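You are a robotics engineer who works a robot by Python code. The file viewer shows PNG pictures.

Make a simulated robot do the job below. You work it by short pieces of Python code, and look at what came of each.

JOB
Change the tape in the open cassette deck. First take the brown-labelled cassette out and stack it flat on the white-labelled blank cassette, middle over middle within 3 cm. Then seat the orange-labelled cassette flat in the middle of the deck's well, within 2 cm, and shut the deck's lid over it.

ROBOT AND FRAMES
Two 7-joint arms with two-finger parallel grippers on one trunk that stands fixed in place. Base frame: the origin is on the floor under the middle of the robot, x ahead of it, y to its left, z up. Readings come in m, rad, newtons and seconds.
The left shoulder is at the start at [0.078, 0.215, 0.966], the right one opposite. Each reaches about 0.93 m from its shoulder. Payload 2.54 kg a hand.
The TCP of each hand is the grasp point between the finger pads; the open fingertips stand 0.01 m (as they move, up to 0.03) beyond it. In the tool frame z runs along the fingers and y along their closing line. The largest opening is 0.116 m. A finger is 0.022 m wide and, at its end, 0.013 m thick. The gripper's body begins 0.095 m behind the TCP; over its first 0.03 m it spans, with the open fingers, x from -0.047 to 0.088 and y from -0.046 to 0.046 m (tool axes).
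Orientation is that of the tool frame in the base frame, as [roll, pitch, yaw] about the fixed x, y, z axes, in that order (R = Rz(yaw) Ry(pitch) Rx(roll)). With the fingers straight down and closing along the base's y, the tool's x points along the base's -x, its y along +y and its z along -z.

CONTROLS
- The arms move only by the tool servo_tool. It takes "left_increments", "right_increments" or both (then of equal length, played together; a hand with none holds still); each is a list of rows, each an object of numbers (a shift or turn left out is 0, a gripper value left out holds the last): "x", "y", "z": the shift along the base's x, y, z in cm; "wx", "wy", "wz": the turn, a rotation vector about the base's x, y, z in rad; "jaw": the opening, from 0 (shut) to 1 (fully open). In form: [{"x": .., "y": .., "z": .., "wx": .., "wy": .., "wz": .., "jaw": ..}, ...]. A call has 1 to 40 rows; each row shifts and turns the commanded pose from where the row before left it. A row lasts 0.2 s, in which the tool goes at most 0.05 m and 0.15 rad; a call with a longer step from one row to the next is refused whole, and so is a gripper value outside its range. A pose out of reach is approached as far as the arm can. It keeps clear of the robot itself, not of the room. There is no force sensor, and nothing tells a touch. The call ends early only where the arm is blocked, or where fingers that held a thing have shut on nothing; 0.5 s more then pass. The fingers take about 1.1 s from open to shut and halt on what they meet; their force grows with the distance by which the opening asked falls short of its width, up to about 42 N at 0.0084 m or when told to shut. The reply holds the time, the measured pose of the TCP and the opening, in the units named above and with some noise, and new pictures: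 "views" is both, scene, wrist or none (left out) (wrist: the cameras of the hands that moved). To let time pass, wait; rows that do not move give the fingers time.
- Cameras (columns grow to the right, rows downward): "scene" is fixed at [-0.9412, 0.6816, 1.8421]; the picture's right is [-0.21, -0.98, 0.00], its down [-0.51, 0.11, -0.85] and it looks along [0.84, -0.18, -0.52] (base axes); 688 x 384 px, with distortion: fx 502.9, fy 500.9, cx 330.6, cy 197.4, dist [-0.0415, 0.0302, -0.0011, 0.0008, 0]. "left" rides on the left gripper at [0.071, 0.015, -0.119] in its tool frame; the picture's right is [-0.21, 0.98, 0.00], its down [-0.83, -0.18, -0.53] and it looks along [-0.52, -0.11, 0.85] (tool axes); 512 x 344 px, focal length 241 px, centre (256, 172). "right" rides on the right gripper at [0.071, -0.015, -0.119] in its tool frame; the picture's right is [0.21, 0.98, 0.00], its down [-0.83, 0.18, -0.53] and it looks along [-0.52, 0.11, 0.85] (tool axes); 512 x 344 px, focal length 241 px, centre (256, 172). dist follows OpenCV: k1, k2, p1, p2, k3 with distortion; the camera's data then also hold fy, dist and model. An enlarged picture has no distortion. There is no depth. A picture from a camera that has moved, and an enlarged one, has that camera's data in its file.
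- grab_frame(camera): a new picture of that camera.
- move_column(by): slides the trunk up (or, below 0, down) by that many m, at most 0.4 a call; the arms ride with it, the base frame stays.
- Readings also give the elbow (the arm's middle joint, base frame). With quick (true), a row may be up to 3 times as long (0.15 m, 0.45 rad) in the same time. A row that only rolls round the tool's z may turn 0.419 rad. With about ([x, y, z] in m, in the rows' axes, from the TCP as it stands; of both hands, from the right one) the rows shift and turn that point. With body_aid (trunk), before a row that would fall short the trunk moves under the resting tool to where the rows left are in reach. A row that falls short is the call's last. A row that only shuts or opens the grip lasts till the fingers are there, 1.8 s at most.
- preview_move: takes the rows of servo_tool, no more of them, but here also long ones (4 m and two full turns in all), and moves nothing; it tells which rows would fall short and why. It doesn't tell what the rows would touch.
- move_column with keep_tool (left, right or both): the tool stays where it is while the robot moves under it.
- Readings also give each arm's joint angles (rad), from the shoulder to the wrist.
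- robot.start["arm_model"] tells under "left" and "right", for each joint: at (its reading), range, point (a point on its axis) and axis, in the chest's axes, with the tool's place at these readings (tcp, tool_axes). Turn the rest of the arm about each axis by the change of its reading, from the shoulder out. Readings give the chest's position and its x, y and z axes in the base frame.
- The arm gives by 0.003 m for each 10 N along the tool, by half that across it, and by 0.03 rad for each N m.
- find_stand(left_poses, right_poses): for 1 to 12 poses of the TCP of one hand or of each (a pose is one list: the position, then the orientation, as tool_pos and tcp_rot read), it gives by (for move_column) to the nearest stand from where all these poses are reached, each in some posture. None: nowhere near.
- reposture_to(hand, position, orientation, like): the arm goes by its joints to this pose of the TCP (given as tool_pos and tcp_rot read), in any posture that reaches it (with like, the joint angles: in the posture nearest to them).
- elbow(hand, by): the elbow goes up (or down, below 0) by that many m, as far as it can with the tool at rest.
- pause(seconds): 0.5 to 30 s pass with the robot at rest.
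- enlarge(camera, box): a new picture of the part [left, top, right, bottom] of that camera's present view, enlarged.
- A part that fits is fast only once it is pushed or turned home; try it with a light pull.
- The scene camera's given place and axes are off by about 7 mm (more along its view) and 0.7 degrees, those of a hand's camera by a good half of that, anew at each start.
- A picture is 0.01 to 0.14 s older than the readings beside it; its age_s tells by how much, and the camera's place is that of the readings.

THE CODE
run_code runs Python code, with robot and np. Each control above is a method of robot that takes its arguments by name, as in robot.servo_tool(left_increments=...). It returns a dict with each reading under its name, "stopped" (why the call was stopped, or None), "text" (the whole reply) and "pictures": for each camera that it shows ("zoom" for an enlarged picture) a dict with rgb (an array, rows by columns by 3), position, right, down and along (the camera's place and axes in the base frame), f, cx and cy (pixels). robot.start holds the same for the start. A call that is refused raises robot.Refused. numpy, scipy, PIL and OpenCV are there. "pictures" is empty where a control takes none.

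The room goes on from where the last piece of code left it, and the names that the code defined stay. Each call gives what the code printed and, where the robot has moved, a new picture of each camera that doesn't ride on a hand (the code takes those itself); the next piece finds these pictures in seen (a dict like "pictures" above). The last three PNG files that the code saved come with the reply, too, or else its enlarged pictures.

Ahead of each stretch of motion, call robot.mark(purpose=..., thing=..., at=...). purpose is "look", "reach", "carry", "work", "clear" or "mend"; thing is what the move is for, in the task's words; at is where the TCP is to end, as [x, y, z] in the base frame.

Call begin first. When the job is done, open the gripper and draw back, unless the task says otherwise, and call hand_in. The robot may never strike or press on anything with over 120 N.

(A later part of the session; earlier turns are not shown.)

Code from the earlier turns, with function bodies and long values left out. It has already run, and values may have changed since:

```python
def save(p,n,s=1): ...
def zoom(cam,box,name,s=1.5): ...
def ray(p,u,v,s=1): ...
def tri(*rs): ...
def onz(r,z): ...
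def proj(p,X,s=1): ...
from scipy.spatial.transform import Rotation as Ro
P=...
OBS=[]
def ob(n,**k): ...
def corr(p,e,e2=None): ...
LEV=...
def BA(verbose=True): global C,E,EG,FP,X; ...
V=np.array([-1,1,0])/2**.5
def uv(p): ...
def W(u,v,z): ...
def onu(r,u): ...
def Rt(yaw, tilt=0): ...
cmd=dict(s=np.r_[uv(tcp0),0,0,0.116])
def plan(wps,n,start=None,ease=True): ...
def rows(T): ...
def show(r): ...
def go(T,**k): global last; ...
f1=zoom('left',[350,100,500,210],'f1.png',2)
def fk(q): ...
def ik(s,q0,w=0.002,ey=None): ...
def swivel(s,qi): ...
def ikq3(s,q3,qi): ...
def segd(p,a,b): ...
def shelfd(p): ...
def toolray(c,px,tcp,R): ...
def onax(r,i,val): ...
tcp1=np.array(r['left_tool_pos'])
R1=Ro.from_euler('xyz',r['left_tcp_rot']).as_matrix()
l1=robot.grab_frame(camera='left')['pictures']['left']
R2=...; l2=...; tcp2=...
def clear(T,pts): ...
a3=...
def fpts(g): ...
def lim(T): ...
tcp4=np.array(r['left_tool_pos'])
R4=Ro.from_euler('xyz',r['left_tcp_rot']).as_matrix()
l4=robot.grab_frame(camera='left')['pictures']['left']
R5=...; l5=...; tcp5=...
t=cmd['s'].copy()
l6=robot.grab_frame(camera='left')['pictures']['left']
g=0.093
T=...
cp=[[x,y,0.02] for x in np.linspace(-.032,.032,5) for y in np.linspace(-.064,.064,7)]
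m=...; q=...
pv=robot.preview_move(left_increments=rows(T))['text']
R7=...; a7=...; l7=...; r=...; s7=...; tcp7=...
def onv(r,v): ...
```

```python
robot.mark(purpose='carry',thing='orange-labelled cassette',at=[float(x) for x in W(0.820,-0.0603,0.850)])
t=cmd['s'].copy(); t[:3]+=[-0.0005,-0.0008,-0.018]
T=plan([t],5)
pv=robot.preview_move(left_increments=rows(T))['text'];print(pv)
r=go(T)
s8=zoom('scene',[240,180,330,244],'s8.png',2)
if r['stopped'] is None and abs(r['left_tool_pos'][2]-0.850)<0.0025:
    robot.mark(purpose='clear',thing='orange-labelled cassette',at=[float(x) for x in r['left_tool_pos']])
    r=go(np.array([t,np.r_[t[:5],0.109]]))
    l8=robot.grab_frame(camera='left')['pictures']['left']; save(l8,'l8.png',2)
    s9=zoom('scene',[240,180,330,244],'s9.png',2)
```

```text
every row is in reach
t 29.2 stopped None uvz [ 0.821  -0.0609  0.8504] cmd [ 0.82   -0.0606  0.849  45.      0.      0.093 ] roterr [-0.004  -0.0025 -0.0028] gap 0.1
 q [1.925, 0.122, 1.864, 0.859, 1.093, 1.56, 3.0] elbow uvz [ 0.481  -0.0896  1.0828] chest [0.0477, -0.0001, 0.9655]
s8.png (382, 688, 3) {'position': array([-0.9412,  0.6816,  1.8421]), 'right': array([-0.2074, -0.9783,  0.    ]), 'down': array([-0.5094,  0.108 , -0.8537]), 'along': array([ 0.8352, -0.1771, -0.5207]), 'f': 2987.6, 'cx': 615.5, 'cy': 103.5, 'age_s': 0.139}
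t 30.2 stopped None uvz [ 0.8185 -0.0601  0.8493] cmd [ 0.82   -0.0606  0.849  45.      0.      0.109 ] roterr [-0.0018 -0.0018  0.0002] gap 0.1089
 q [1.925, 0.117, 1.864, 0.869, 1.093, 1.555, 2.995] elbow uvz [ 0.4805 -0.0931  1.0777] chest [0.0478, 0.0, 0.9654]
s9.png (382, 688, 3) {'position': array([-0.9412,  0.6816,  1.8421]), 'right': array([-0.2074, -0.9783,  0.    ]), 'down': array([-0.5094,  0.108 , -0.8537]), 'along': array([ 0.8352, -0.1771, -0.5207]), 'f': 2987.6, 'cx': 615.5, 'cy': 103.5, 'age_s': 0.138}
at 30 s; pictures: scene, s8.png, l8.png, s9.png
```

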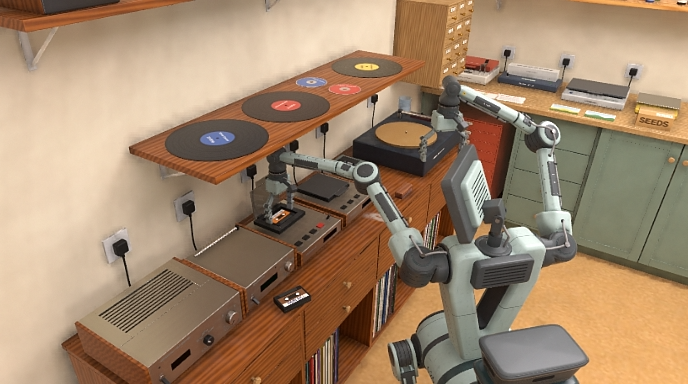

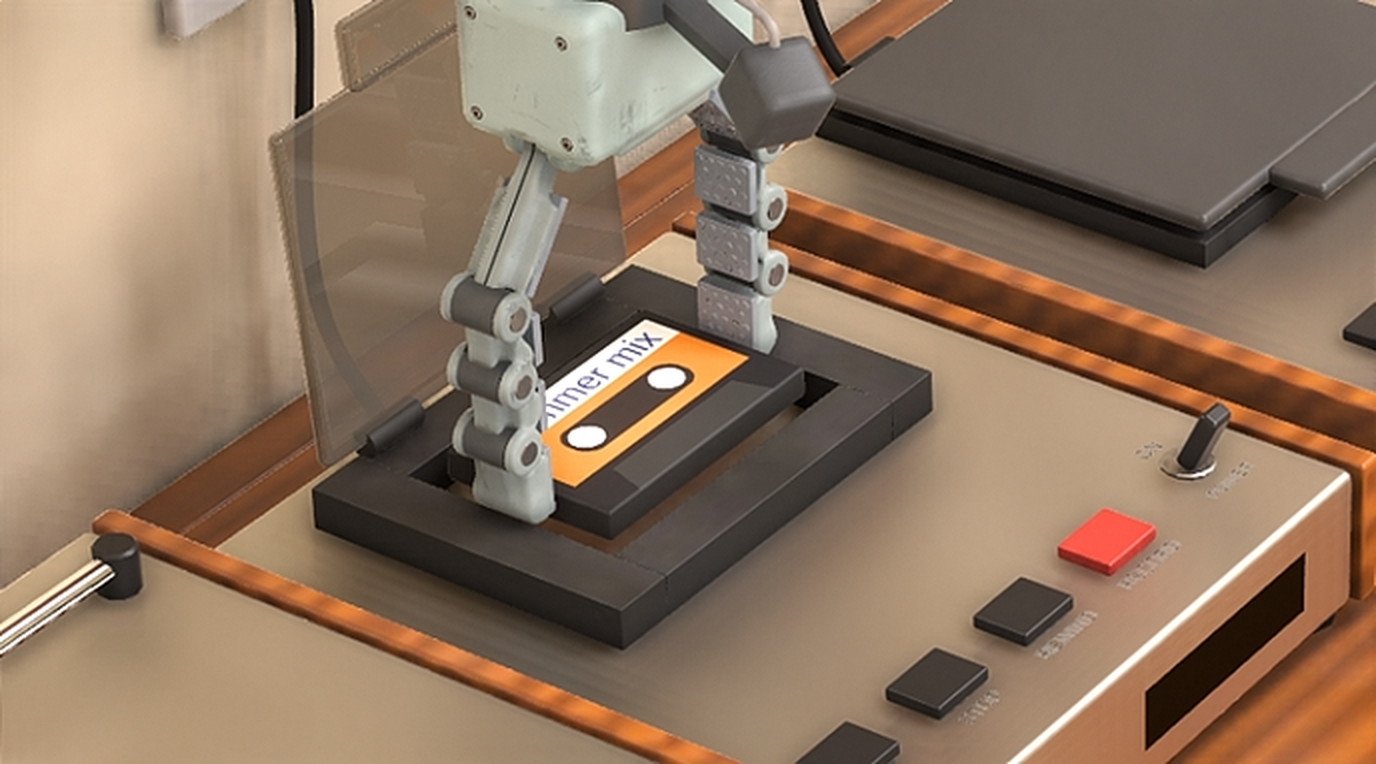

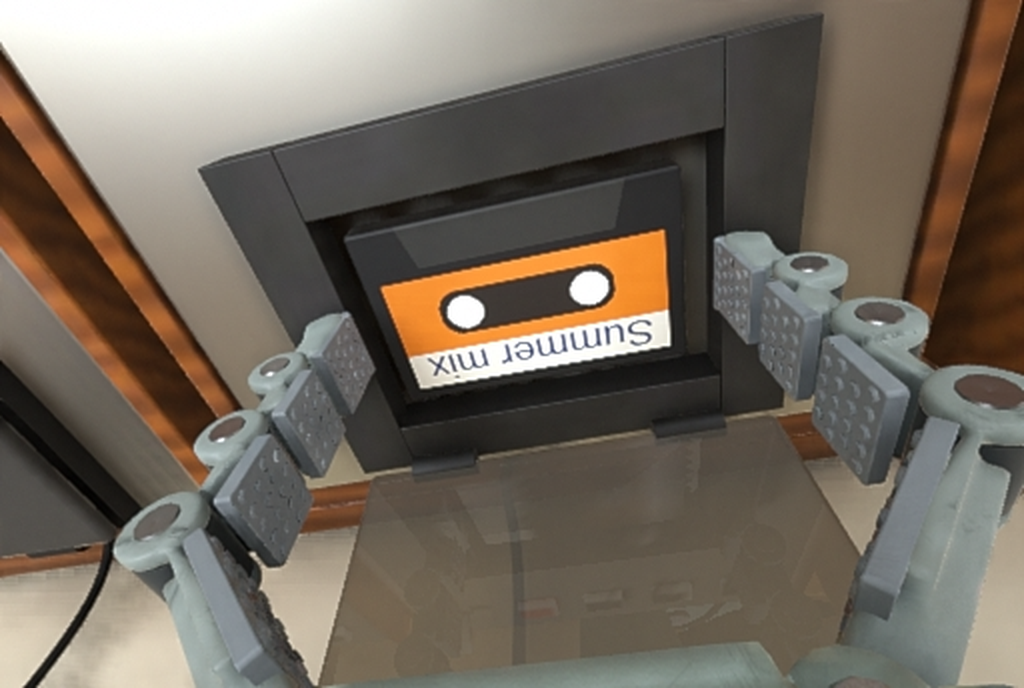

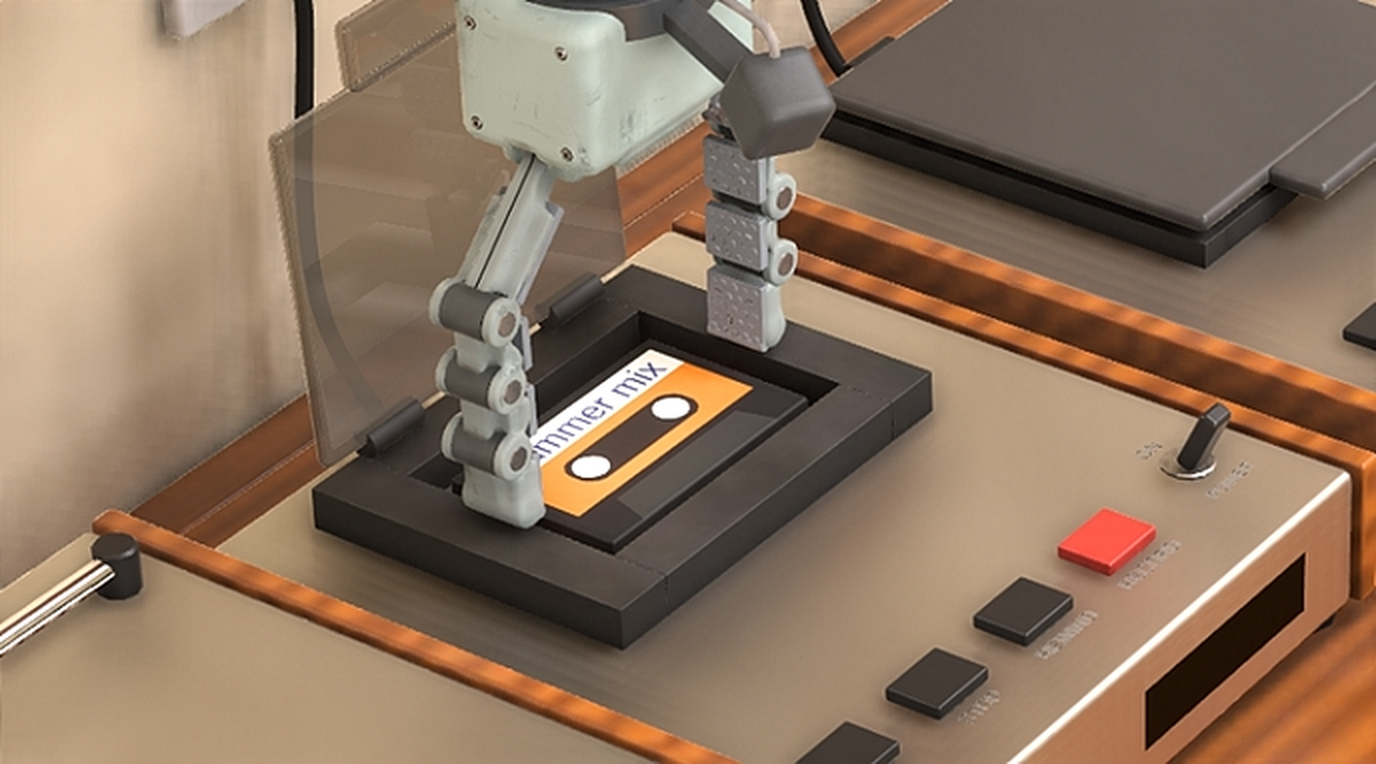

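```python
P['l8']=(l8,'left','l8');P['s9']=(s9,'scene','s')
ob('inFR',l8=(305,222));ob('inFL',l8=(724,128));ob('rimFL',l8=(823,15));ob('rimFR',l8=(198,169));ob('rimBR',l8=(364,473));ob('rimBL',l8=(784,407))
ob('inBR',l8=(400,428),s9=(638,312));ob('inBL',l8=(720,374),s9=(407,477));LEV[1]+=['inBR','inBL']
ob('eh1',l8=(589,287),s9=(590,466));ob('eh2',l8=(465,311),s9=(670,408));ob('el3',l8=(665,230),s9=(577,517));ob('el4',l8=(381,287),s9=(755,388));ob('el2',l8=(420,389),s9=(649,350))
BA(False)
for n in ['inFL','inFR','inBL','inBR','eh1','eh2','el2','el3','el4']: print(n,uv(X[n]))
print('offset',uv((X['eh1']+X['eh2'])/2-sum(X[n] for n in['inFL','inFR','inBL','inBR'])/4))
H=np.array([0.877,0.842]); TIP=0.027
def ax(t): t=np.radians(t); return np.array([-np.cos(t),-np.sin(t)]),np.array([np.sin(t),-np.cos(t)])
def lidpt(th,r,off=0.0025): t=np.radians(th); return H+r*np.array([-np.cos(t),np.sin(t)])+off*np.array([np.sin(t),np.cos(t)])
def lidgap(s,th):
    x,z=ax(s[4]); o=np.array([s[0],s[2]]); m=9
    for r in np.linspace(0,0.137,60):
        for off in(-.0025,.0025):
            d=lidpt(th,r,off)-o; a,b=d@x,d@z
            m=min(m,np.hypot(max(0,abs(a)-.012),max(0,b-TIP,-.095-b)),np.hypot(max(0,a-.088,-.047-a),max(0,b+.095,-.16-b)))
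    return m
v=-0.0595
TL=plan([[0.820,v,0.885,45,14,0.100],[0.830,v,0.955,45,42,0.05],[0.853,v,1.003,45,55,0.03],[0.882,v,1.010,45,55,0.03],[0.899,v,0.996,45,53,0.03]],18)
print(lidpt(95,0.136,0),lim(TL))
for s in TL: print(s[[0,2,4,5]],round(lidgap(s,95),4),clear([s],[[0,0,0]])['shelf'])
def hook(th,tau,d,r=0.136):
    x,z=ax(tau); p=lidpt(th,r)-0.011*x-(TIP-d)*z; return [p[0],v,p[1],45,tau,0.03]
ARC=[hook(95,52,.014),hook(85,50,.014),hook(75,48,.013),hook(65,46,.013),hook(55,44,.013),hook(47,43,.013),hook(35,40,0,.122),hook(22,37,0,.119),hook(10,34,0,.116),hook(0,32,0,.113)]
TA=plan(ARC,20,start=TL[-1])
print(np.array(ARC)[:,[0,2,4]],clear(TA,[[0,0,0]])['shelf'])
print(robot.preview_move(left_increments=rows(TL)+rows(TA))['text'])
q=np.array(last['left_joint angles'])
for s in list(TL[::2])+list(TA[::4]):
    q,e=ik(s,q);pp=fk(q)[2];print(q.round(2),pp[3].round(3),round(min(shelfd(pp[3]+(pp[5]-pp[3])*a) for a in np.linspace(0,1,10)),3))
```

```text
inFL [ 0.7808 -0.0013  0.837 ]
inFR [ 0.7808 -0.1173  0.8369]
inBL [ 0.8606 -0.0014  0.8367]
inBR [ 0.8607 -0.1169  0.8368]
eh1 [ 0.8202 -0.0407  0.8335]
eh2 [ 0.8202 -0.081   0.8333]
el2 [ 0.8481 -0.1059  0.8323]
el3 [ 0.8065 -0.0165  0.8332]
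el4 [ 0.8056 -0.1048  0.8334]
offset [-0.0005 -0.0016 -0.0034]
[0.8889 0.9775] (np.float64(1.9676642367343269), np.float64(0.10707720229799891))
[0.82  0.849 0.    0.109] 0.0164 0.101
[0.82   0.8504 0.5355 0.1089] 0.0174 0.1
[0.82   0.8546 2.1425 0.1083] 0.0206 0.096
[0.82   0.8615 4.8229 0.107 ] 0.0259 0.089
[0.82   0.8712 8.581  0.1045] 0.0334 0.081
[ 0.82    0.8835 13.4245  0.1005] 0.038 0.073
[ 0.8205  0.8982 19.3806  0.0934] 0.0367 0.065
[ 0.8219  0.9126 25.5157  0.0826] 0.0345 0.06
[ 0.8242  0.927  31.5885  0.0704] 0.0318 0.058
[ 0.8271  0.9416 37.3562  0.0585] 0.0289 0.057
[ 0.8304  0.9569 42.5951  0.049 ] 0.0259 0.055
[ 0.8357  0.9751 48.2928  0.0401] 0.0214 0.054
[ 0.8439  0.993  53.2712  0.0326] 0.0158 0.052
[ 0.8551  1.0041 55.      0.03  ] 0.0132 0.046
[ 0.8731  1.0091 55.      0.03  ] 0.0055 0.041
[ 0.886   1.0091 54.8648  0.03  ] 0.0101 0.041
[ 0.8936  1.0032 53.9824  0.03  ] 0.0094 0.044
[ 0.8977  0.9979 53.2506  0.03  ] 0.0075 0.046
[ 0.899  0.996 53.     0.03 ] 0.0067 0.048
[[ 0.8879  0.9939 52.    ]
 [ 0.8647  0.9945 50.    ]
 [ 0.8412  0.9916 48.    ]
 [ 0.8194  0.984  46.    ]
 [ 0.7992  0.9726 44.    ]
 [ 0.7846  0.9609 43.    ]
 [ 0.7696  0.9418 40.    ]
 [ 0.7601  0.9171 37.    ]
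 [ 0.7572  0.8931 34.    ]
 [ 0.759   0.8732 32.    ]] 0.036
every row is in reach
[1.92 0.12 1.86 0.86 1.1  1.56 3.  ] [0.404 0.276 1.078] 0.131
[1.94 0.09 1.85 0.91 1.1  1.52 2.98] [0.404 0.265 1.084] 0.126
[ 1.98 -0.    1.83  1.07  1.13  1.41  2.91] [0.401 0.234 1.098] 0.111
[ 2.02 -0.13  1.8   1.27  1.2   1.24  2.82] [0.394 0.19  1.114] 0.095
[ 2.06 -0.24  1.78  1.45  1.31  1.05  2.71] [0.384 0.15  1.123] 0.088
[ 2.08 -0.32  1.77  1.57  1.44  0.88  2.6 ] [0.375 0.123 1.127] 0.085
[ 2.09 -0.36  1.76  1.62  1.6   0.74  2.49] [0.369 0.109 1.128] 0.082
[ 2.08 -0.3   1.74  1.51  1.58  0.73  2.53] [0.377 0.132 1.127] 0.071
[ 2.05 -0.24  1.73  1.42  1.55  0.74  2.59] [0.385 0.153 1.122] 0.074
[ 2.04 -0.22  1.73  1.39  1.53  0.75  2.6 ] [0.388 0.159 1.118] 0.078
[ 2.04 -0.22  1.73  1.39  1.53  0.75  2.6 ] [0.388 0.159 1.118] 0.078
[ 2.06 -0.26  1.74  1.45  1.52  0.78  2.59] [0.382 0.145 1.123] 0.073
[ 2.11 -0.37  1.74  1.61  1.47  0.87  2.57] [0.366 0.108 1.133] 0.068
[ 2.3  -0.4   2.    1.77  1.29  0.73  2.59] [0.329 0.095 1.178] 0.099
[ 2.26 -0.38  2.04  1.79  1.28  0.77  2.59] [0.34  0.102 1.168] 0.131
[ 2.23 -0.35  2.06  1.77  1.28  0.77  2.6 ] [0.348 0.11  1.162] 0.145
at 30 s; pictures: scene
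```

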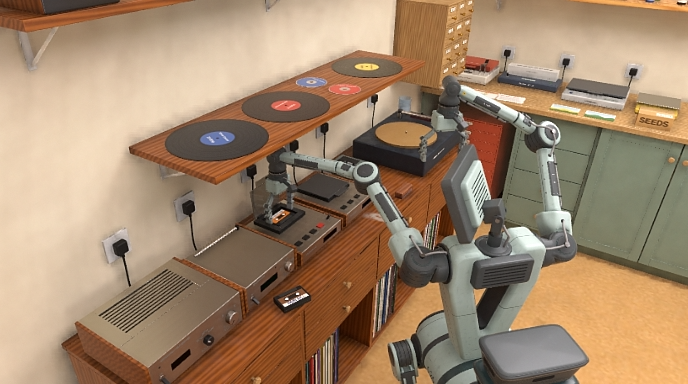

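```python
TL=plan([[0.820,v,0.885,45,14,0.100],[0.829,v,0.955,45,42,0.05],[0.851,v,1.006,45,55,0.03],[0.880,v,1.013,45,55,0.03],[0.898,v,0.996,45,53,0.03]],18)
print(min(lidgap(s,95) for s in TL),clear(TL,[[0,0,0]])['shelf'],lim(TL))
pv=robot.preview_move(left_increments=rows(TL)+rows(plan(ARC,20,start=TL[-1])))['text'];print(pv)
if 'every row' in pv:
    robot.mark(purpose='reach',thing="deck's lid",at=[float(x) for x in W(*TL[-1][:3])])
    r=go(TL)
    tcp9=np.array(r['left_tool_pos']);R9=Ro.from_euler('xyz',r['left_tcp_rot']).as_matrix()
    l9=robot.grab_frame(camera='left')['pictures']['left']; save(l9,'l9.png',2)
    a9=zoom('left',[176,50,356,200],'a9.png',2)
    s10=zoom('scene',[220,150,340,236],'s10.png',2)
```

```text
0.00612059669946283 0.038 (np.float64(2.0123133028949702), np.float64(0.10955279884553044))
every row is in reach
t 32.5 stopped None uvz [ 0.8222 -0.0591  0.9304] cmd [ 0.898  -0.0595  0.996  45.     53.      0.03  ] roterr [-0.254   0.2523  0.0037] gap 0.0571
 q [2.066, -0.255, 1.78, 1.47, 1.316, 1.028, 2.707] elbow uvz [ 0.3754 -0.1668  1.1238] chest [0.0478, -0.0001, 0.9655]
a9.png (344, 512, 3) {'position': array([0.5251, 0.4619, 0.9912]), 'right': array([-0.5666,  0.8159,  0.1148]), 'down': array([0.4179, 0.1646, 0.8935]), 'along': array([ 0.7102,  0.5542, -0.4343]), 'f': 551.9, 'cx': 233.1, 'cy': 279.8, 'age_s': 0.131}
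s10.png (382, 688, 3) {'position': array([-0.9412,  0.6816,  1.8421]), 'right': array([-0.2074, -0.9783,  0.    ]), 'down': array([-0.5094,  0.108 , -0.8537]), 'along': array([ 0.8352, -0.1771, -0.5207]), 'f': 2221.7, 'cx': 568.1, 'cy': 210.4, 'age_s': 0.121}
at 32 s; pictures: scene, l9.png, a9.png, s10.png
```

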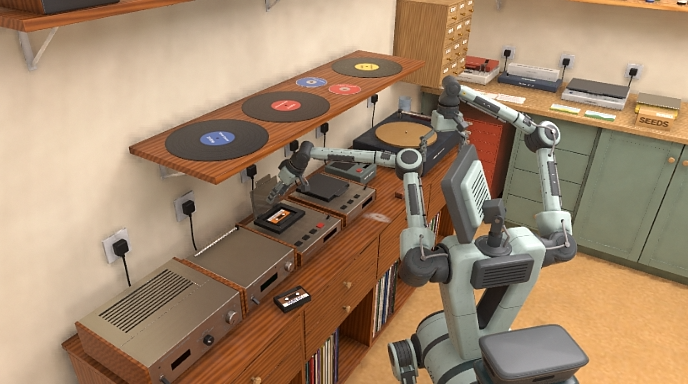

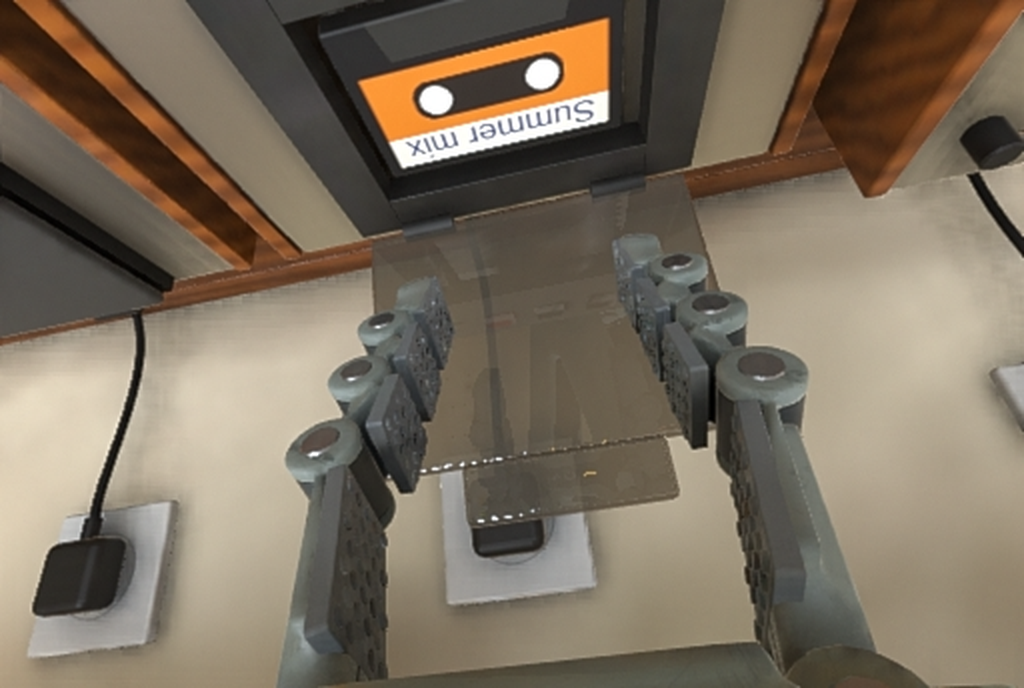

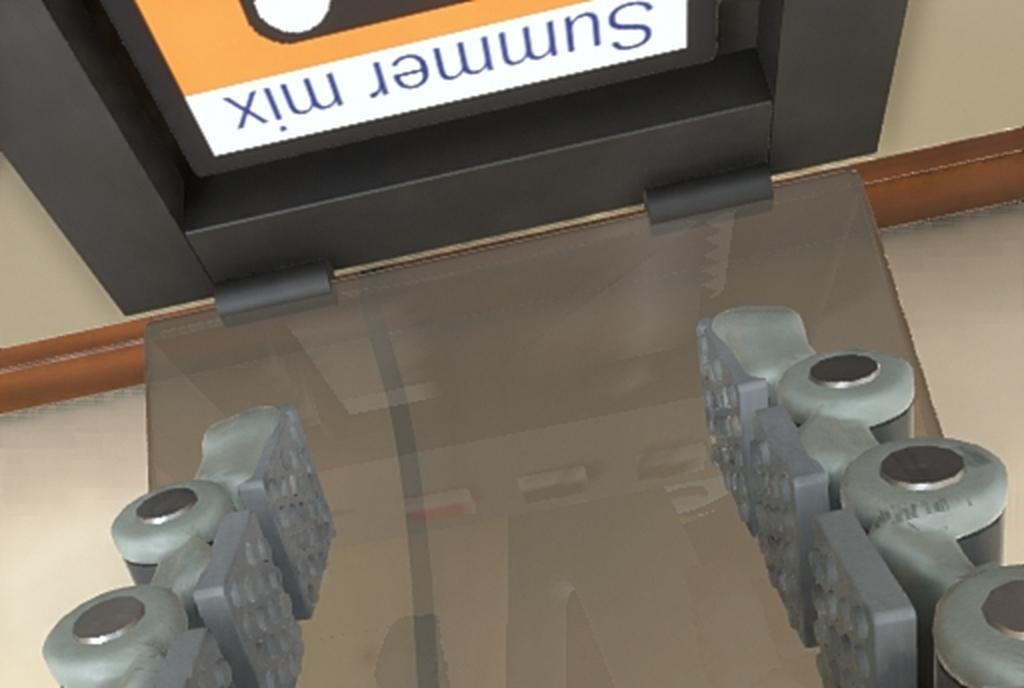

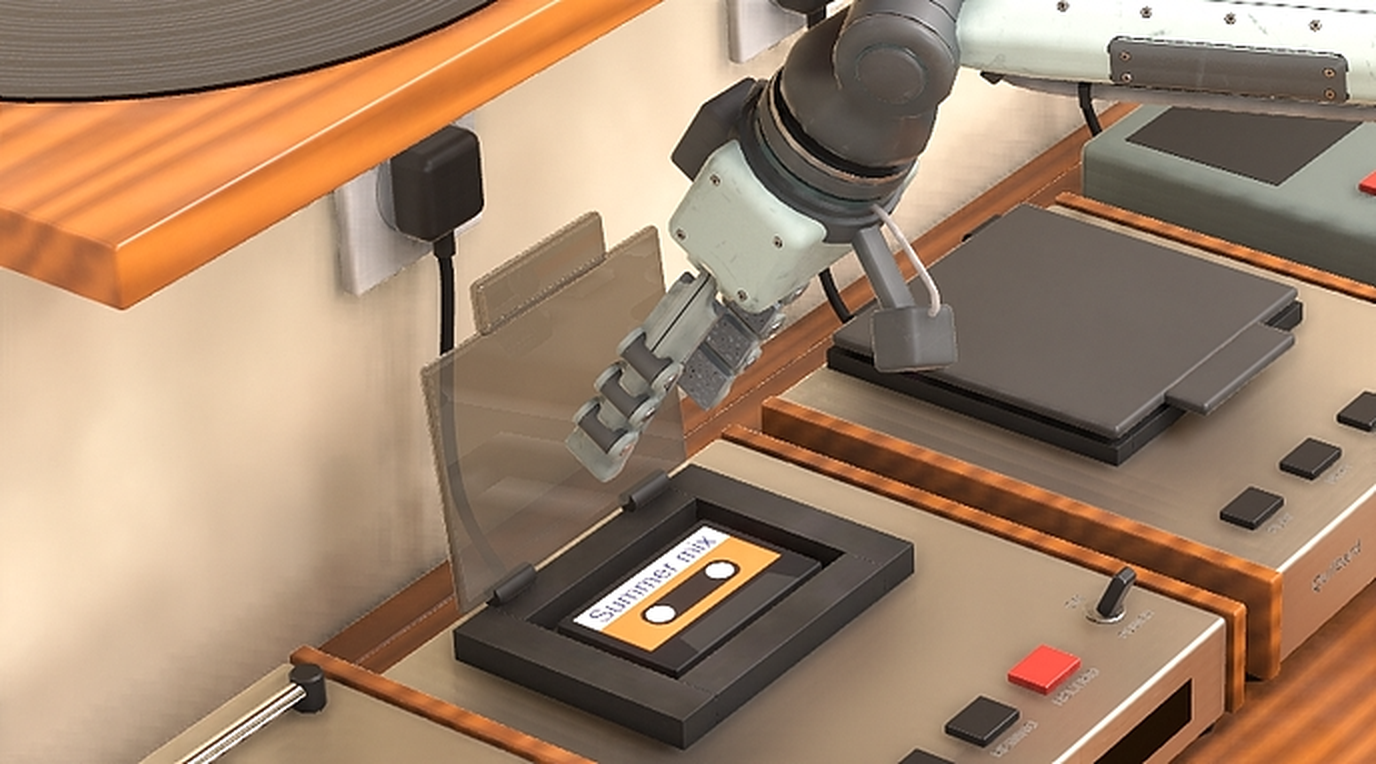

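```python
print(last['text'])
P['l9']=(l9,'left','l9');P['a9']=(a9,'left','l9');P['s10']=(s10,'scene','s')
ob('inBR',a9=(185,231));ob('inBL',a9=(773,99));ob('rimBL',a9=(876,152));ob('rimBR',a9=(125,315));ob('el2',a9=(216,156))
BA(False)
for n,pa,ps in [('tabL',(678,496),(475,287)),('tabR',(472,527),(600,213))]:
    x,e=tri(ray(C['l9'],*pa,2),ray(C['s10'],*ps,2)); print(n,uv(x),e)
for n,pa,pb in [('h1',(219,303),(322,547)),('h2',(332,278),(436,530)),('h3',(646,208),(757,473)),('h4',(772,184),(883,457))]:
    x,e=tri(ray(C['a9'],*pa,2),ray(C['a1'],*pb,2)); print(n,uv(x),e)
for px in [(845,369),(922,464),(166,504),(108,618)]: print('disc',onax(toolray(C['a9'],px,tcp9,R9),0,FP[0]))
print(TL[7:11])
```

```text
time: 32.5
left_tool_pos: [0.6232, 0.5396, 0.9304]
left_tcp_rot: [-3.141, 0.567, -2.352]
left_finger_gap: 0.0571
left_joint angles: [2.066, -0.255, 1.78, 1.47, 1.316, 1.028, 2.707]
left_elbow: [0.3834, 0.1475, 1.1238]
left hand out of reach, approached as far as the arm can: row 9 (row 9: the arm would meet the other arm; short by 0.014 m and 0.087 rad)
right_tool_pos: [0.4067, 0.025, 1.1331]
right_tcp_rot: [3.14, -0.001, 3.141]
right_finger_gap: 0.1162
right_joint angles: [2.349, 0.199, -1.405, 1.304, -0.85, 2.011, -1.801]
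right_elbow: [0.3228, -0.2656, 1.2106]
left joints allow a turn about the tool's z of: [0.349, -0.175]
trunk travel left (down, up): [-0.202, 0.087]
chest position: [0.0478, -0.0001, 0.9655]
chest axes: [[1.0, 0.0, 0.0], [0.0, 1.0, 0.0001], [0.0, -0.0001, 1.0]]
tabL [ 0.8899 -0.0204  0.97  ] [0.0001, 0.0001]
tabR [ 0.8869 -0.0966  0.9709] [0.0001, 0.0001]
h1 [ 0.8773 -0.1166  0.8348] [0.0001, 0.0001]
h2 [ 0.8793 -0.0926  0.8329] [0.0001, 0.0001]
h3 [ 0.8768 -0.0262  0.8344] [0.0003, 0.0003]
h4 [ 0.878  -0.0012  0.8342] [0.0, 0.0]
disc [0.0118 0.0424 0.0065]
disc [ 0.0118  0.0429 -0.0179]
disc [ 0.0118 -0.0418  0.0064]
disc [ 0.0118 -0.0423 -0.0183]
[[ 0.8218 -0.0595  0.9135 45.     26.0159  0.0817]
 [ 0.824  -0.0595  0.9282 45.     32.2011  0.0691]
 [ 0.8267 -0.0595  0.9432 45.     38.0124  0.0572]
 [ 0.8298 -0.0595  0.959  45.     43.2468  0.048 ]]
at 32 s; pictures: none, as the robot has not moved
```

```python
OBS[:]=[o for o in OBS if o[0] not in('tabL','tabR')]
b9=zoom('left',[190,200,370,290],'b9.png',2)
s11=zoom('scene',[240,165,290,200],'s11.png',2)
for n,pa,ps in [('h1',(219,303),(665,479)),('h2',(332,278),(627,502)),('h3',(646,208),(533,569)),('h4',(772,184),(496,596))]:
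    x,e=tri(ray(C['a9'],*pa,2),ray(C['s10'],*ps,2)); print(n,uv(x),e)
print(EG['l9'])
cmd['s']=np.array([0.8232,-0.0595,0.9295,45,32.4,0.0572])
TL=plan([[0.831,v,0.965,45,44,0.045],[0.851,v,1.004,45,54,0.03],[0.880,v,1.011,45,54,0.03],[0.898,v,0.993,45,52,0.03]],12)
TA=plan(ARC,20,start=TL[-1])
rr=rows(TL)+rows(TA); w=[.15,.25,.25,.2,.1,.05]
R_=[dict(x=-1.0*w[i],y=-10.0*w[i],z=0.) if i<6 else {} for i in range(len(rr))]
print(robot.preview_move(left_increments=rr,right_increments=R_)['text'])
print(robot.preview_move(left_increments=rr)['text'])
```

```text
b9.png (344, 512, 3) {'position': array([0.5251, 0.4619, 0.9912]), 'right': array([-0.5666,  0.8159,  0.1148]), 'down': array([0.4179, 0.1646, 0.8935]), 'along': array([ 0.7102,  0.5542, -0.4343]), 'f': 684.5, 'cx': 187.7, 'cy': -35.6, 'age_s': 0.131}
s11.png (382, 688, 3) {'position': array([-0.9412,  0.6816,  1.8421]), 'right': array([-0.2074, -0.9783,  0.    ]), 'down': array([-0.5094,  0.108 , -0.8537]), 'along': array([ 0.8352, -0.1771, -0.5207]), 'f': 5458.1, 'cx': 1056.9, 'cy': 353.6, 'age_s': 0.121}
h1 [ 0.8774 -0.1168  0.8345] [0.0002, 0.0002]
h2 [ 0.8783 -0.0922  0.8344] [0.0005, 0.0005]
h3 [ 0.8758 -0.0267  0.8361] [0.0005, 0.0005]
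h4 [ 0.8754 -0.002   0.8366] [0.0001, 0.0001]
[ 0.      0.0002  0.0002 -0.0003  0.0001 -0.0001]
every row is in reach
left hand would fall short: row 2, 3, 4, 5, 6, 21, 22, 23, 24, 25 (row 2: the arm would meet the other arm; short by 0.006 m and 0.035 rad; another posture of the arm reaches the last pose; with body_aid the robot looks for a place from which the rows are in reach)
at 32 s; pictures: scene, b9.png, s11.png
```

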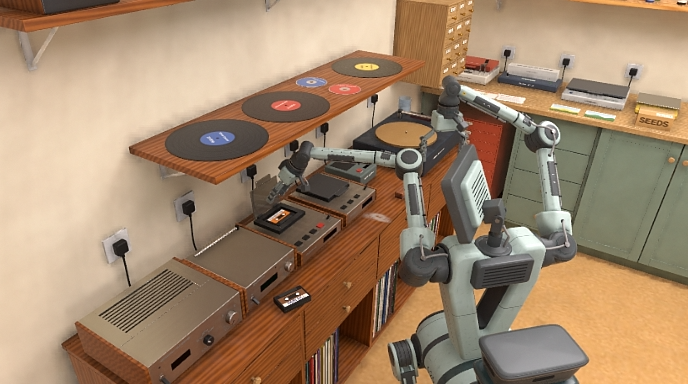

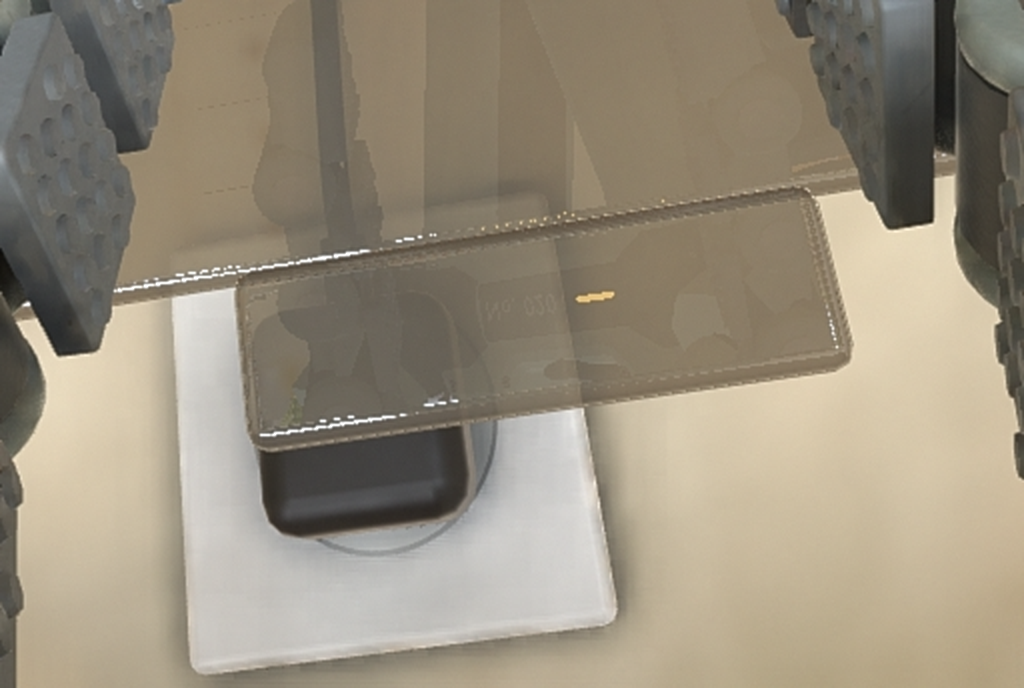

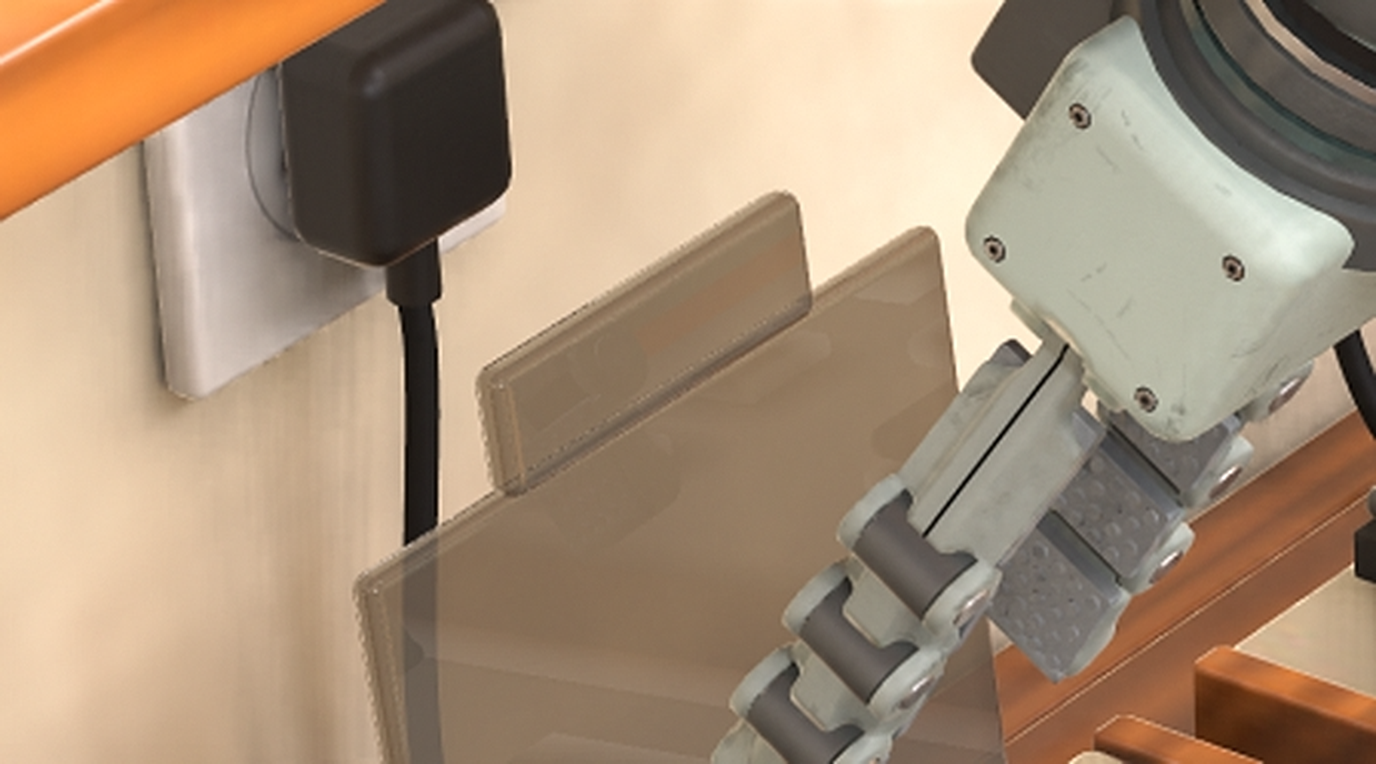

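```python
P['b9']=(b9,'left','l9');P['s11']=(s11,'scene','s')
import io,contextlib
buf=io.StringIO()
with contextlib.redirect_stdout(buf): BA(True)
print('\n'.join(l for l in buf.getvalue().split('\n') if l.startswith(('cost','big','{','rim','in','lid'))))
for p,t,R in [(l1,tcp1,R1),(l2,tcp2,R2),(l4,tcp4,R4),(l5,tcp5,R5),(l7,tcp7,R7),(l9,tcp9,R9),(a9,tcp9,R9)]:
    print(R.T@(p['position']-t),R.T@p['along'])
for n,pa,ps in [('tabL',(852,362),(488,378)),('tabR',(256,447),(790,190))]:
    x,e=tri(ray(C['b9'],*pa,2),ray(C['s11'],*ps,2)); print(n,uv(x),e)
```

```text
code5:64: RuntimeWarning: Mean of empty slice.
  z=np.array([X[n][2] for n in L if n in X]); r+=list((z-z.mean())/0.0004)
numpy/_core/_methods.py:144: RuntimeWarning: invalid value encountered in scalar divide
  ret = ret.dtype.type(ret / rcount)
cost 53.38186213229225 235
inBL [0.6094 0.6076 0.8298] [0.0007 0.0007 0.0013]
inBR [0.6913 0.5258 0.8298] [0.001  0.0007 0.0013]
inFL [0.553  0.5512 0.83  ] [0.0006 0.0006 0.0013]
inFR [0.6351 0.4692 0.8299] [0.0007 0.0005 0.0013]
lidL [0.6174 0.6389 0.9493] [0.003  0.0012 0.0024]
lidR [0.7192 0.5345 0.9493] [0.0038 0.0011 0.0024]
rimBL [0.6076 0.6363 0.8301] [0.0008 0.0008 0.0013]
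rimBR [0.7208 0.5242 0.8299] [0.0011 0.0007 0.0013]
rimFL [0.5239 0.5525 0.8298] [0.0007 0.0006 0.0013]
rimFR [0.6364 0.4401 0.8299] [0.0009 0.0006 0.0013]
{'scene': array([-0.0016,  0.0056, -0.0022,  0.0124,  0.0029, -0.0036]), 'left': array([-0.0046,  0.0005,  0.004 , -0.0013, -0.0006,  0.0006]), 'right': array([-0.0017, -0.0035,  0.0121,  0.0034, -0.0007, -0.0016])} [ 0.0118  0.0705  0.071   0.0714 -0.0161 -0.04   -0.0643]
[ 0.0706  0.0152 -0.1174] [-0.5207 -0.113   0.8461]
[ 0.0693  0.0159 -0.1192] [-0.5217 -0.1126  0.8458]
[ 0.0698  0.0163 -0.119 ] [-0.5198 -0.1135  0.8467]
[ 0.0718  0.0171 -0.119 ] [-0.5207 -0.1157  0.8459]
[ 0.0706  0.0155 -0.1188] [-0.5223 -0.1166  0.8447]
[ 0.0721  0.0149 -0.118 ] [-0.5205 -0.1136  0.8464]
[ 0.0721  0.0149 -0.118 ] [-0.5205 -0.1136  0.8464]
tabL [ 0.8896 -0.0198  0.9703] [0.0001, 0.0001]
tabR [ 0.8894 -0.0979  0.9705] [0.0001, 0.0001]
at 32 s; pictures: none, as the robot has not moved
```

```python
LEV[:]=[L for L in LEV if L[0]!='tabL']
H=np.array([0.877,0.835]); TIP=0.034
ARC=[hook(95,52,.014),hook(85,50,.014),hook(75,48,.013),hook(65,46,.013),hook(55,44,.013),hook(47,43,.013),hook(35,40,0,.122),hook(22,37,0,.119),hook(10,34,0,.116),hook(0,32,0,.113)]
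print(np.array(ARC)[:,[0,2,4]])
TL=plan([[0.828,v,0.963,45,44,0.045],[0.846,v,1.002,45,54,0.03],[0.875,v,1.010,45,54,0.03],[0.892,v,0.992,45,52,0.03]],12)
TA=plan(ARC,20,start=TL[-1])
print(min(lidgap(s,95) for s in TL),clear(TL,[[0,0,0]])['shelf'],clear(TA,[[0,0,0]])['shelf'],lim(TL))
rr=rows(TL)+rows(TA); w=[.2,.28,.24,.16,.08,.04]
R_=[dict(x=-1.0*w[i],y=-10.0*w[i],z=0.) if i<6 else {} for i in range(len(rr))]
pv=robot.preview_move(left_increments=rr,right_increments=R_)['text'];print(pv)
if 'every row' in pv:
    robot.mark(purpose='reach',thing="deck's lid",at=[float(x) for x in W(*TL[-1][:3])])
    r=go(TL,right_increments=R_[:12]); print(r['text'])
    tcp10=np.array(r['left_tool_pos']);R10=Ro.from_euler('xyz',r['left_tcp_rot']).as_matrix()
    l10=robot.grab_frame(camera='left')['pictures']['left']; save(l10,'l10.png',2)
    a10=zoom('left',[186,90,336,190],'a10.png',2)
    s12=zoom('scene',[232,150,312,206],'s12.png',2)
```

```text
[[ 0.8824  0.9912 52.    ]
 [ 0.8594  0.992  50.    ]
 [ 0.836   0.9892 48.    ]
 [ 0.8143  0.9818 46.    ]
 [ 0.7944  0.9706 44.    ]
 [ 0.7798  0.959  43.    ]
 [ 0.7651  0.9401 40.    ]
 [ 0.7559  0.9157 37.    ]
 [ 0.7533  0.8919 34.    ]
 [ 0.7553  0.8722 32.    ]]
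0.0046931450500796515 0.037 0.038 (np.float64(1.7187144282615732), np.float64(0.07848220512944255))
every row is in reach
t 35.3 stopped None uvz [ 0.8916 -0.0623  0.9939] cmd [ 0.892  -0.0595  0.992  45.     52.      0.03  ] roterr [ 0.0032 -0.0045  0.0039] gap 0.0301
 q [2.058, -0.234, 1.759, 1.417, 1.511, 0.745, 2.608] elbow uvz [ 0.382  -0.1622  1.1207] chest [0.0479, -0.0, 0.9673]
time: 35.3
left_tool_pos: [0.6745, 0.5864, 0.9939]
left_tcp_rot: [-3.14, 0.913, -2.351]
left_finger_gap: 0.0301
left_joint angles: [2.058, -0.234, 1.759, 1.417, 1.511, 0.745, 2.608]
left_elbow: [0.3848, 0.1554, 1.1207]
right_tool_pos: [0.3956, -0.0735, 1.134]
right_tcp_rot: [3.14, -0.001, 3.141]
right_finger_gap: 0.1162
right_joint angles: [2.513, 0.466, -1.628, 1.497, -0.717, 1.96, -1.957]
right_elbow: [0.2684, -0.356, 1.2229]
left joints allow a turn about the tool's z of: [6.283, -0.349]
right joints allow a turn about the tool's z of: [5.236, -1.047]
trunk travel left (down, up): [-0.202, 0.087]
chest position: [0.0479, -0.0, 0.9673]
chest axes: [[1.0, 0.0, 0.0], [0.0, 1.0, 0.0], [0.0, 0.0, 1.0]]
a10.png (344, 512, 3) {'position': array([0.5665, 0.5009, 1.0095]), 'right': array([-0.6005,  0.7816,  0.1687]), 'down': array([ 0.1857, -0.0689,  0.9802]), 'along': array([ 0.7777,  0.62  , -0.1037]), 'f': 821.4, 'cx': 238.9, 'cy': 281.2, 'age_s': 0.129}
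s12.png (382, 688, 3) {'position': array([-0.9412,  0.6816,  1.8421]), 'right': array([-0.2074, -0.9783,  0.    ]), 'down': array([-0.5094,  0.108 , -0.8537]), 'along': array([ 0.8352, -0.1771, -0.5207]), 'f': 3414.4, 'cx': 742.5, 'cy': 323.5, 'age_s': 0.119}
at 35 s; pictures: scene, l10.png, a10.png, s12.png
```

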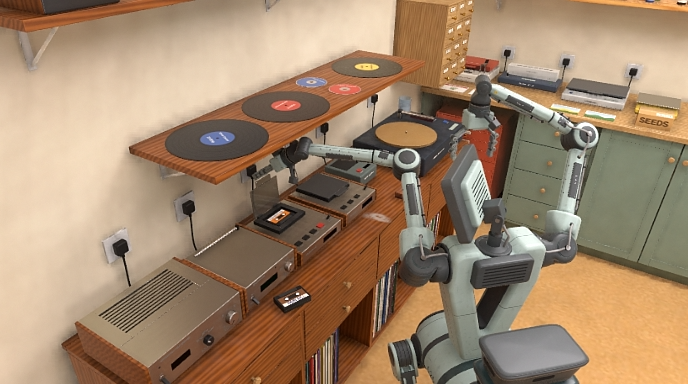

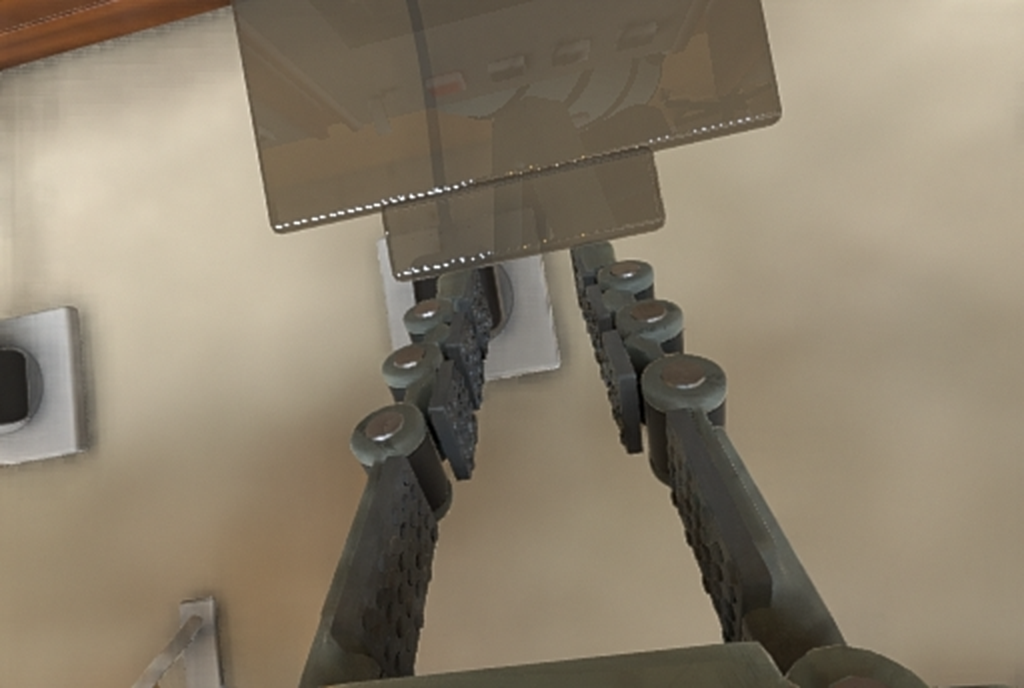

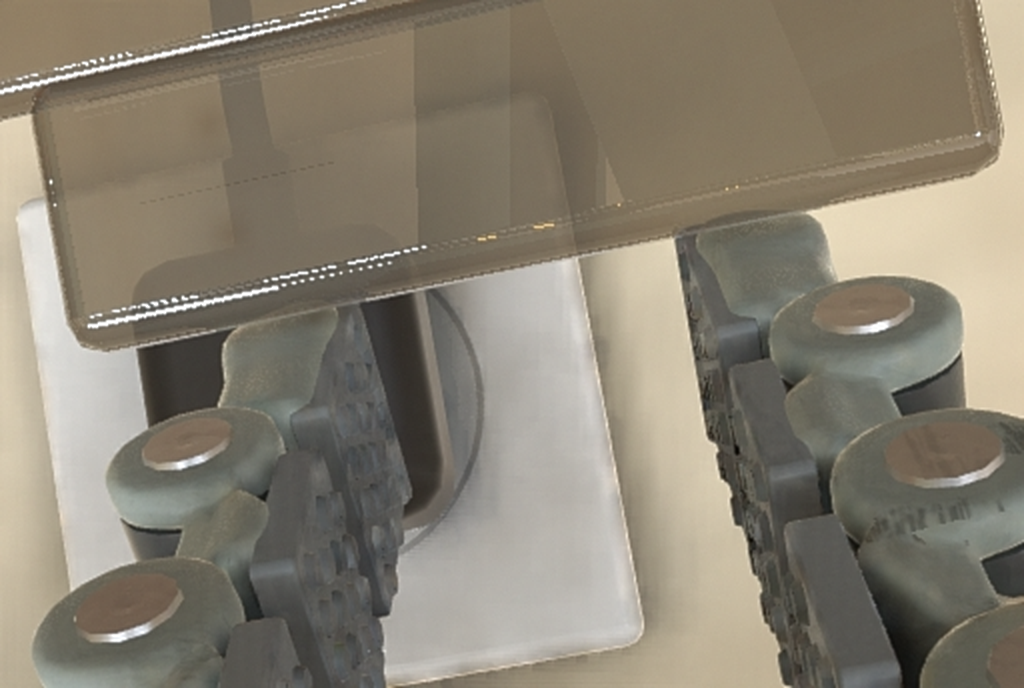

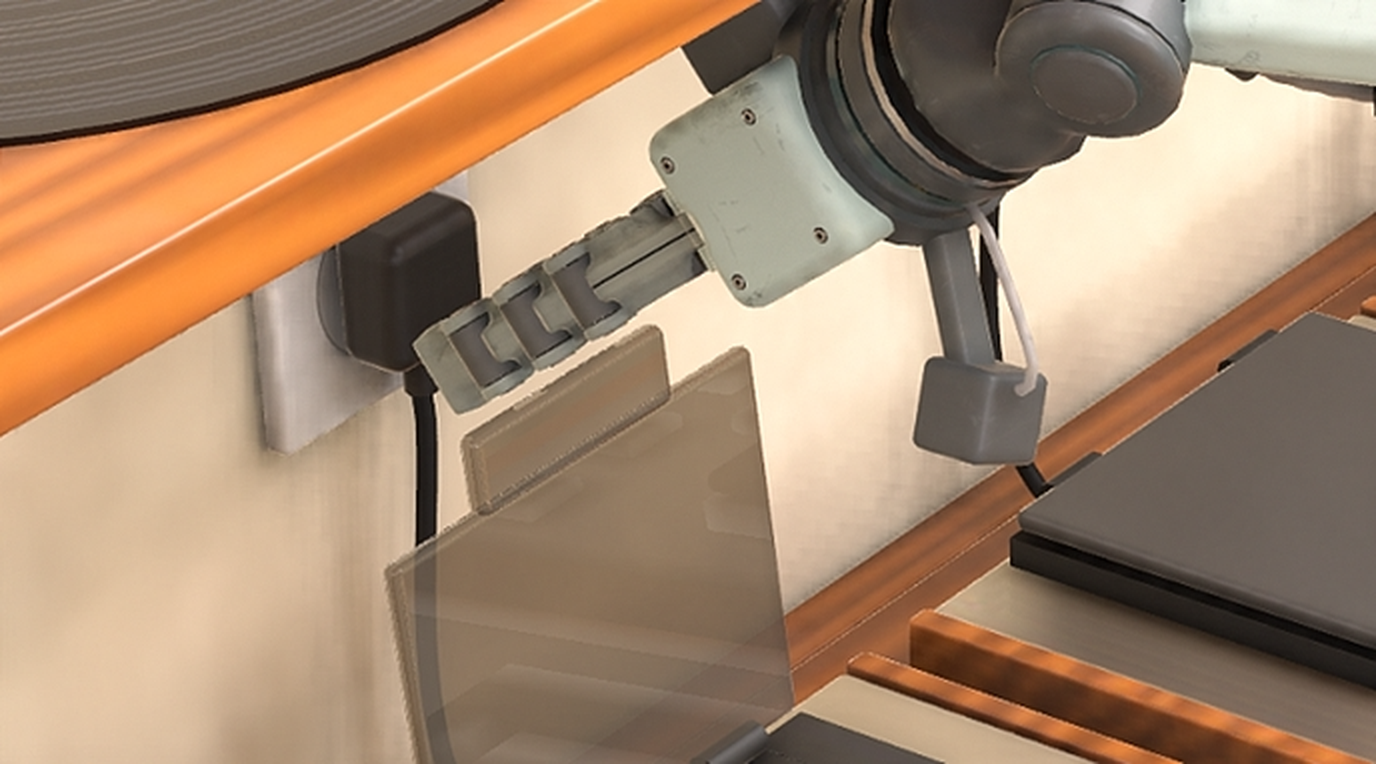

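```python
def toolcam(p):
    q=dict(p); q['position']=np.array([0.0707,0.0154,-0.1188]); al=np.array([-0.521,-0.1137,0.846]); ri=np.array([-0.2132,0.977,0]); q['along']=al/np.linalg.norm(al);q['right']=ri;q['down']=np.cross(q['along'],ri)
    return corr(q,E['left'])
for p,pxs in [(a10,[(864,305),(945,451),(187,440),(128,603)]),(a9,[(845,369),(166,504)]),(a3,[(803,261),(279,364)]),(l7,[(779,259),(297,353)]),(f1,[(465,206)])]:
    print([onax(ray(toolcam(p),*px,2),0,FP[0]) for px in pxs])
print('tip',[onax(ray(toolcam(a10),*px,2),0,0.0108) for px in [(675,230),(358,304)]])
ca=corr(a10,E['left']);cs=corr(s12,E['scene'])
for n,pa,ps in [('tabL',(1002,162),(467,436)),('tabR',(76,349),(655,324))]:
    x,e=tri(ray(ca,*pa,2),ray(cs,*ps,2)); print(n,uv(x),e,R10.T@(x-tcp10))
```

```text
[array([0.0118, 0.0289, 0.0048]), array([ 0.0118,  0.0295, -0.0196]), array([ 0.0118, -0.0269,  0.0046]), array([ 0.0118, -0.0274, -0.0195])]
[array([0.0118, 0.0423, 0.0032]), array([ 0.0118, -0.0402,  0.003 ])]
[array([0.0118, 0.0453, 0.0027]), array([ 0.0118, -0.0436,  0.0029])]
[array([ 0.0118,  0.0637, -0.0064]), array([ 0.0118, -0.0619, -0.0069])]
[array([ 0.0118,  0.072 , -0.015 ])]
tip [array([0.0108, 0.0164, 0.0307]), array([ 0.0108, -0.0141,  0.0286])]
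tabL [ 0.8898 -0.0198  0.9715] [0.0002, 0.0002] [0.0187 0.0425 0.0124]
tabR [ 0.889  -0.0968  0.9712] [0.0001, 0.0001] [ 0.0197 -0.0344  0.0118]
at 35 s; pictures: none, as the robot has not moved
```

```python
H=np.array([0.877,0.8345]); TIP=0.0315; v=-0.058
ARC=[hook(95,52,.014),hook(85,50,.0135),hook(75,48,.013),hook(65,46,.013),hook(55,44,.013)]
TA=plan(ARC,11)
pv=robot.preview_move(left_increments=rows(TA))['text'];print(pv,lim(TA))
if 'every row' in pv:
    robot.mark(purpose='work',thing="deck's lid",at=[float(x) for x in W(*hook(0,32,0,.113)[:3])])
    r=go(TA); print([l for l in r['text'].split('\n') if 'reach' in l or 'block' in l])
    tcp11=np.array(r['left_tool_pos']);R11=Ro.from_euler('xyz',r['left_tcp_rot']).as_matrix()
    l11=robot.grab_frame(camera='left')['pictures']['left']; save(l11,'l11.png',2)
    s13=zoom('scene',[220,150,340,236],'s13.png',2)
```

```text
every row is in reach (np.float64(1.3146738365513382), np.float64(0.024383521539900956))
t 39.1 stopped None uvz [ 0.7963 -0.0606  0.9693] cmd [ 0.7961 -0.058   0.9683 45.     44.      0.03  ] roterr [ 0.0042 -0.0016 -0.002 ] gap 0.0301
 q [1.393, -0.216, 0.833, 1.702, 2.086, 1.597, 2.704] elbow uvz [ 0.4057 -0.1889  0.9182] chest [0.0479, -0.0, 0.9678]
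[]
s13.png (382, 688, 3) {'position': array([-0.9412,  0.6816,  1.8421]), 'right': array([-0.2074, -0.9783,  0.    ]), 'down': array([-0.5094,  0.108 , -0.8537]), 'along': array([ 0.8352, -0.1771, -0.5207]), 'f': 2221.7, 'cx': 568.1, 'cy': 210.4, 'age_s': 0.137}
at 39 s; pictures: scene, l11.png, s13.png
```

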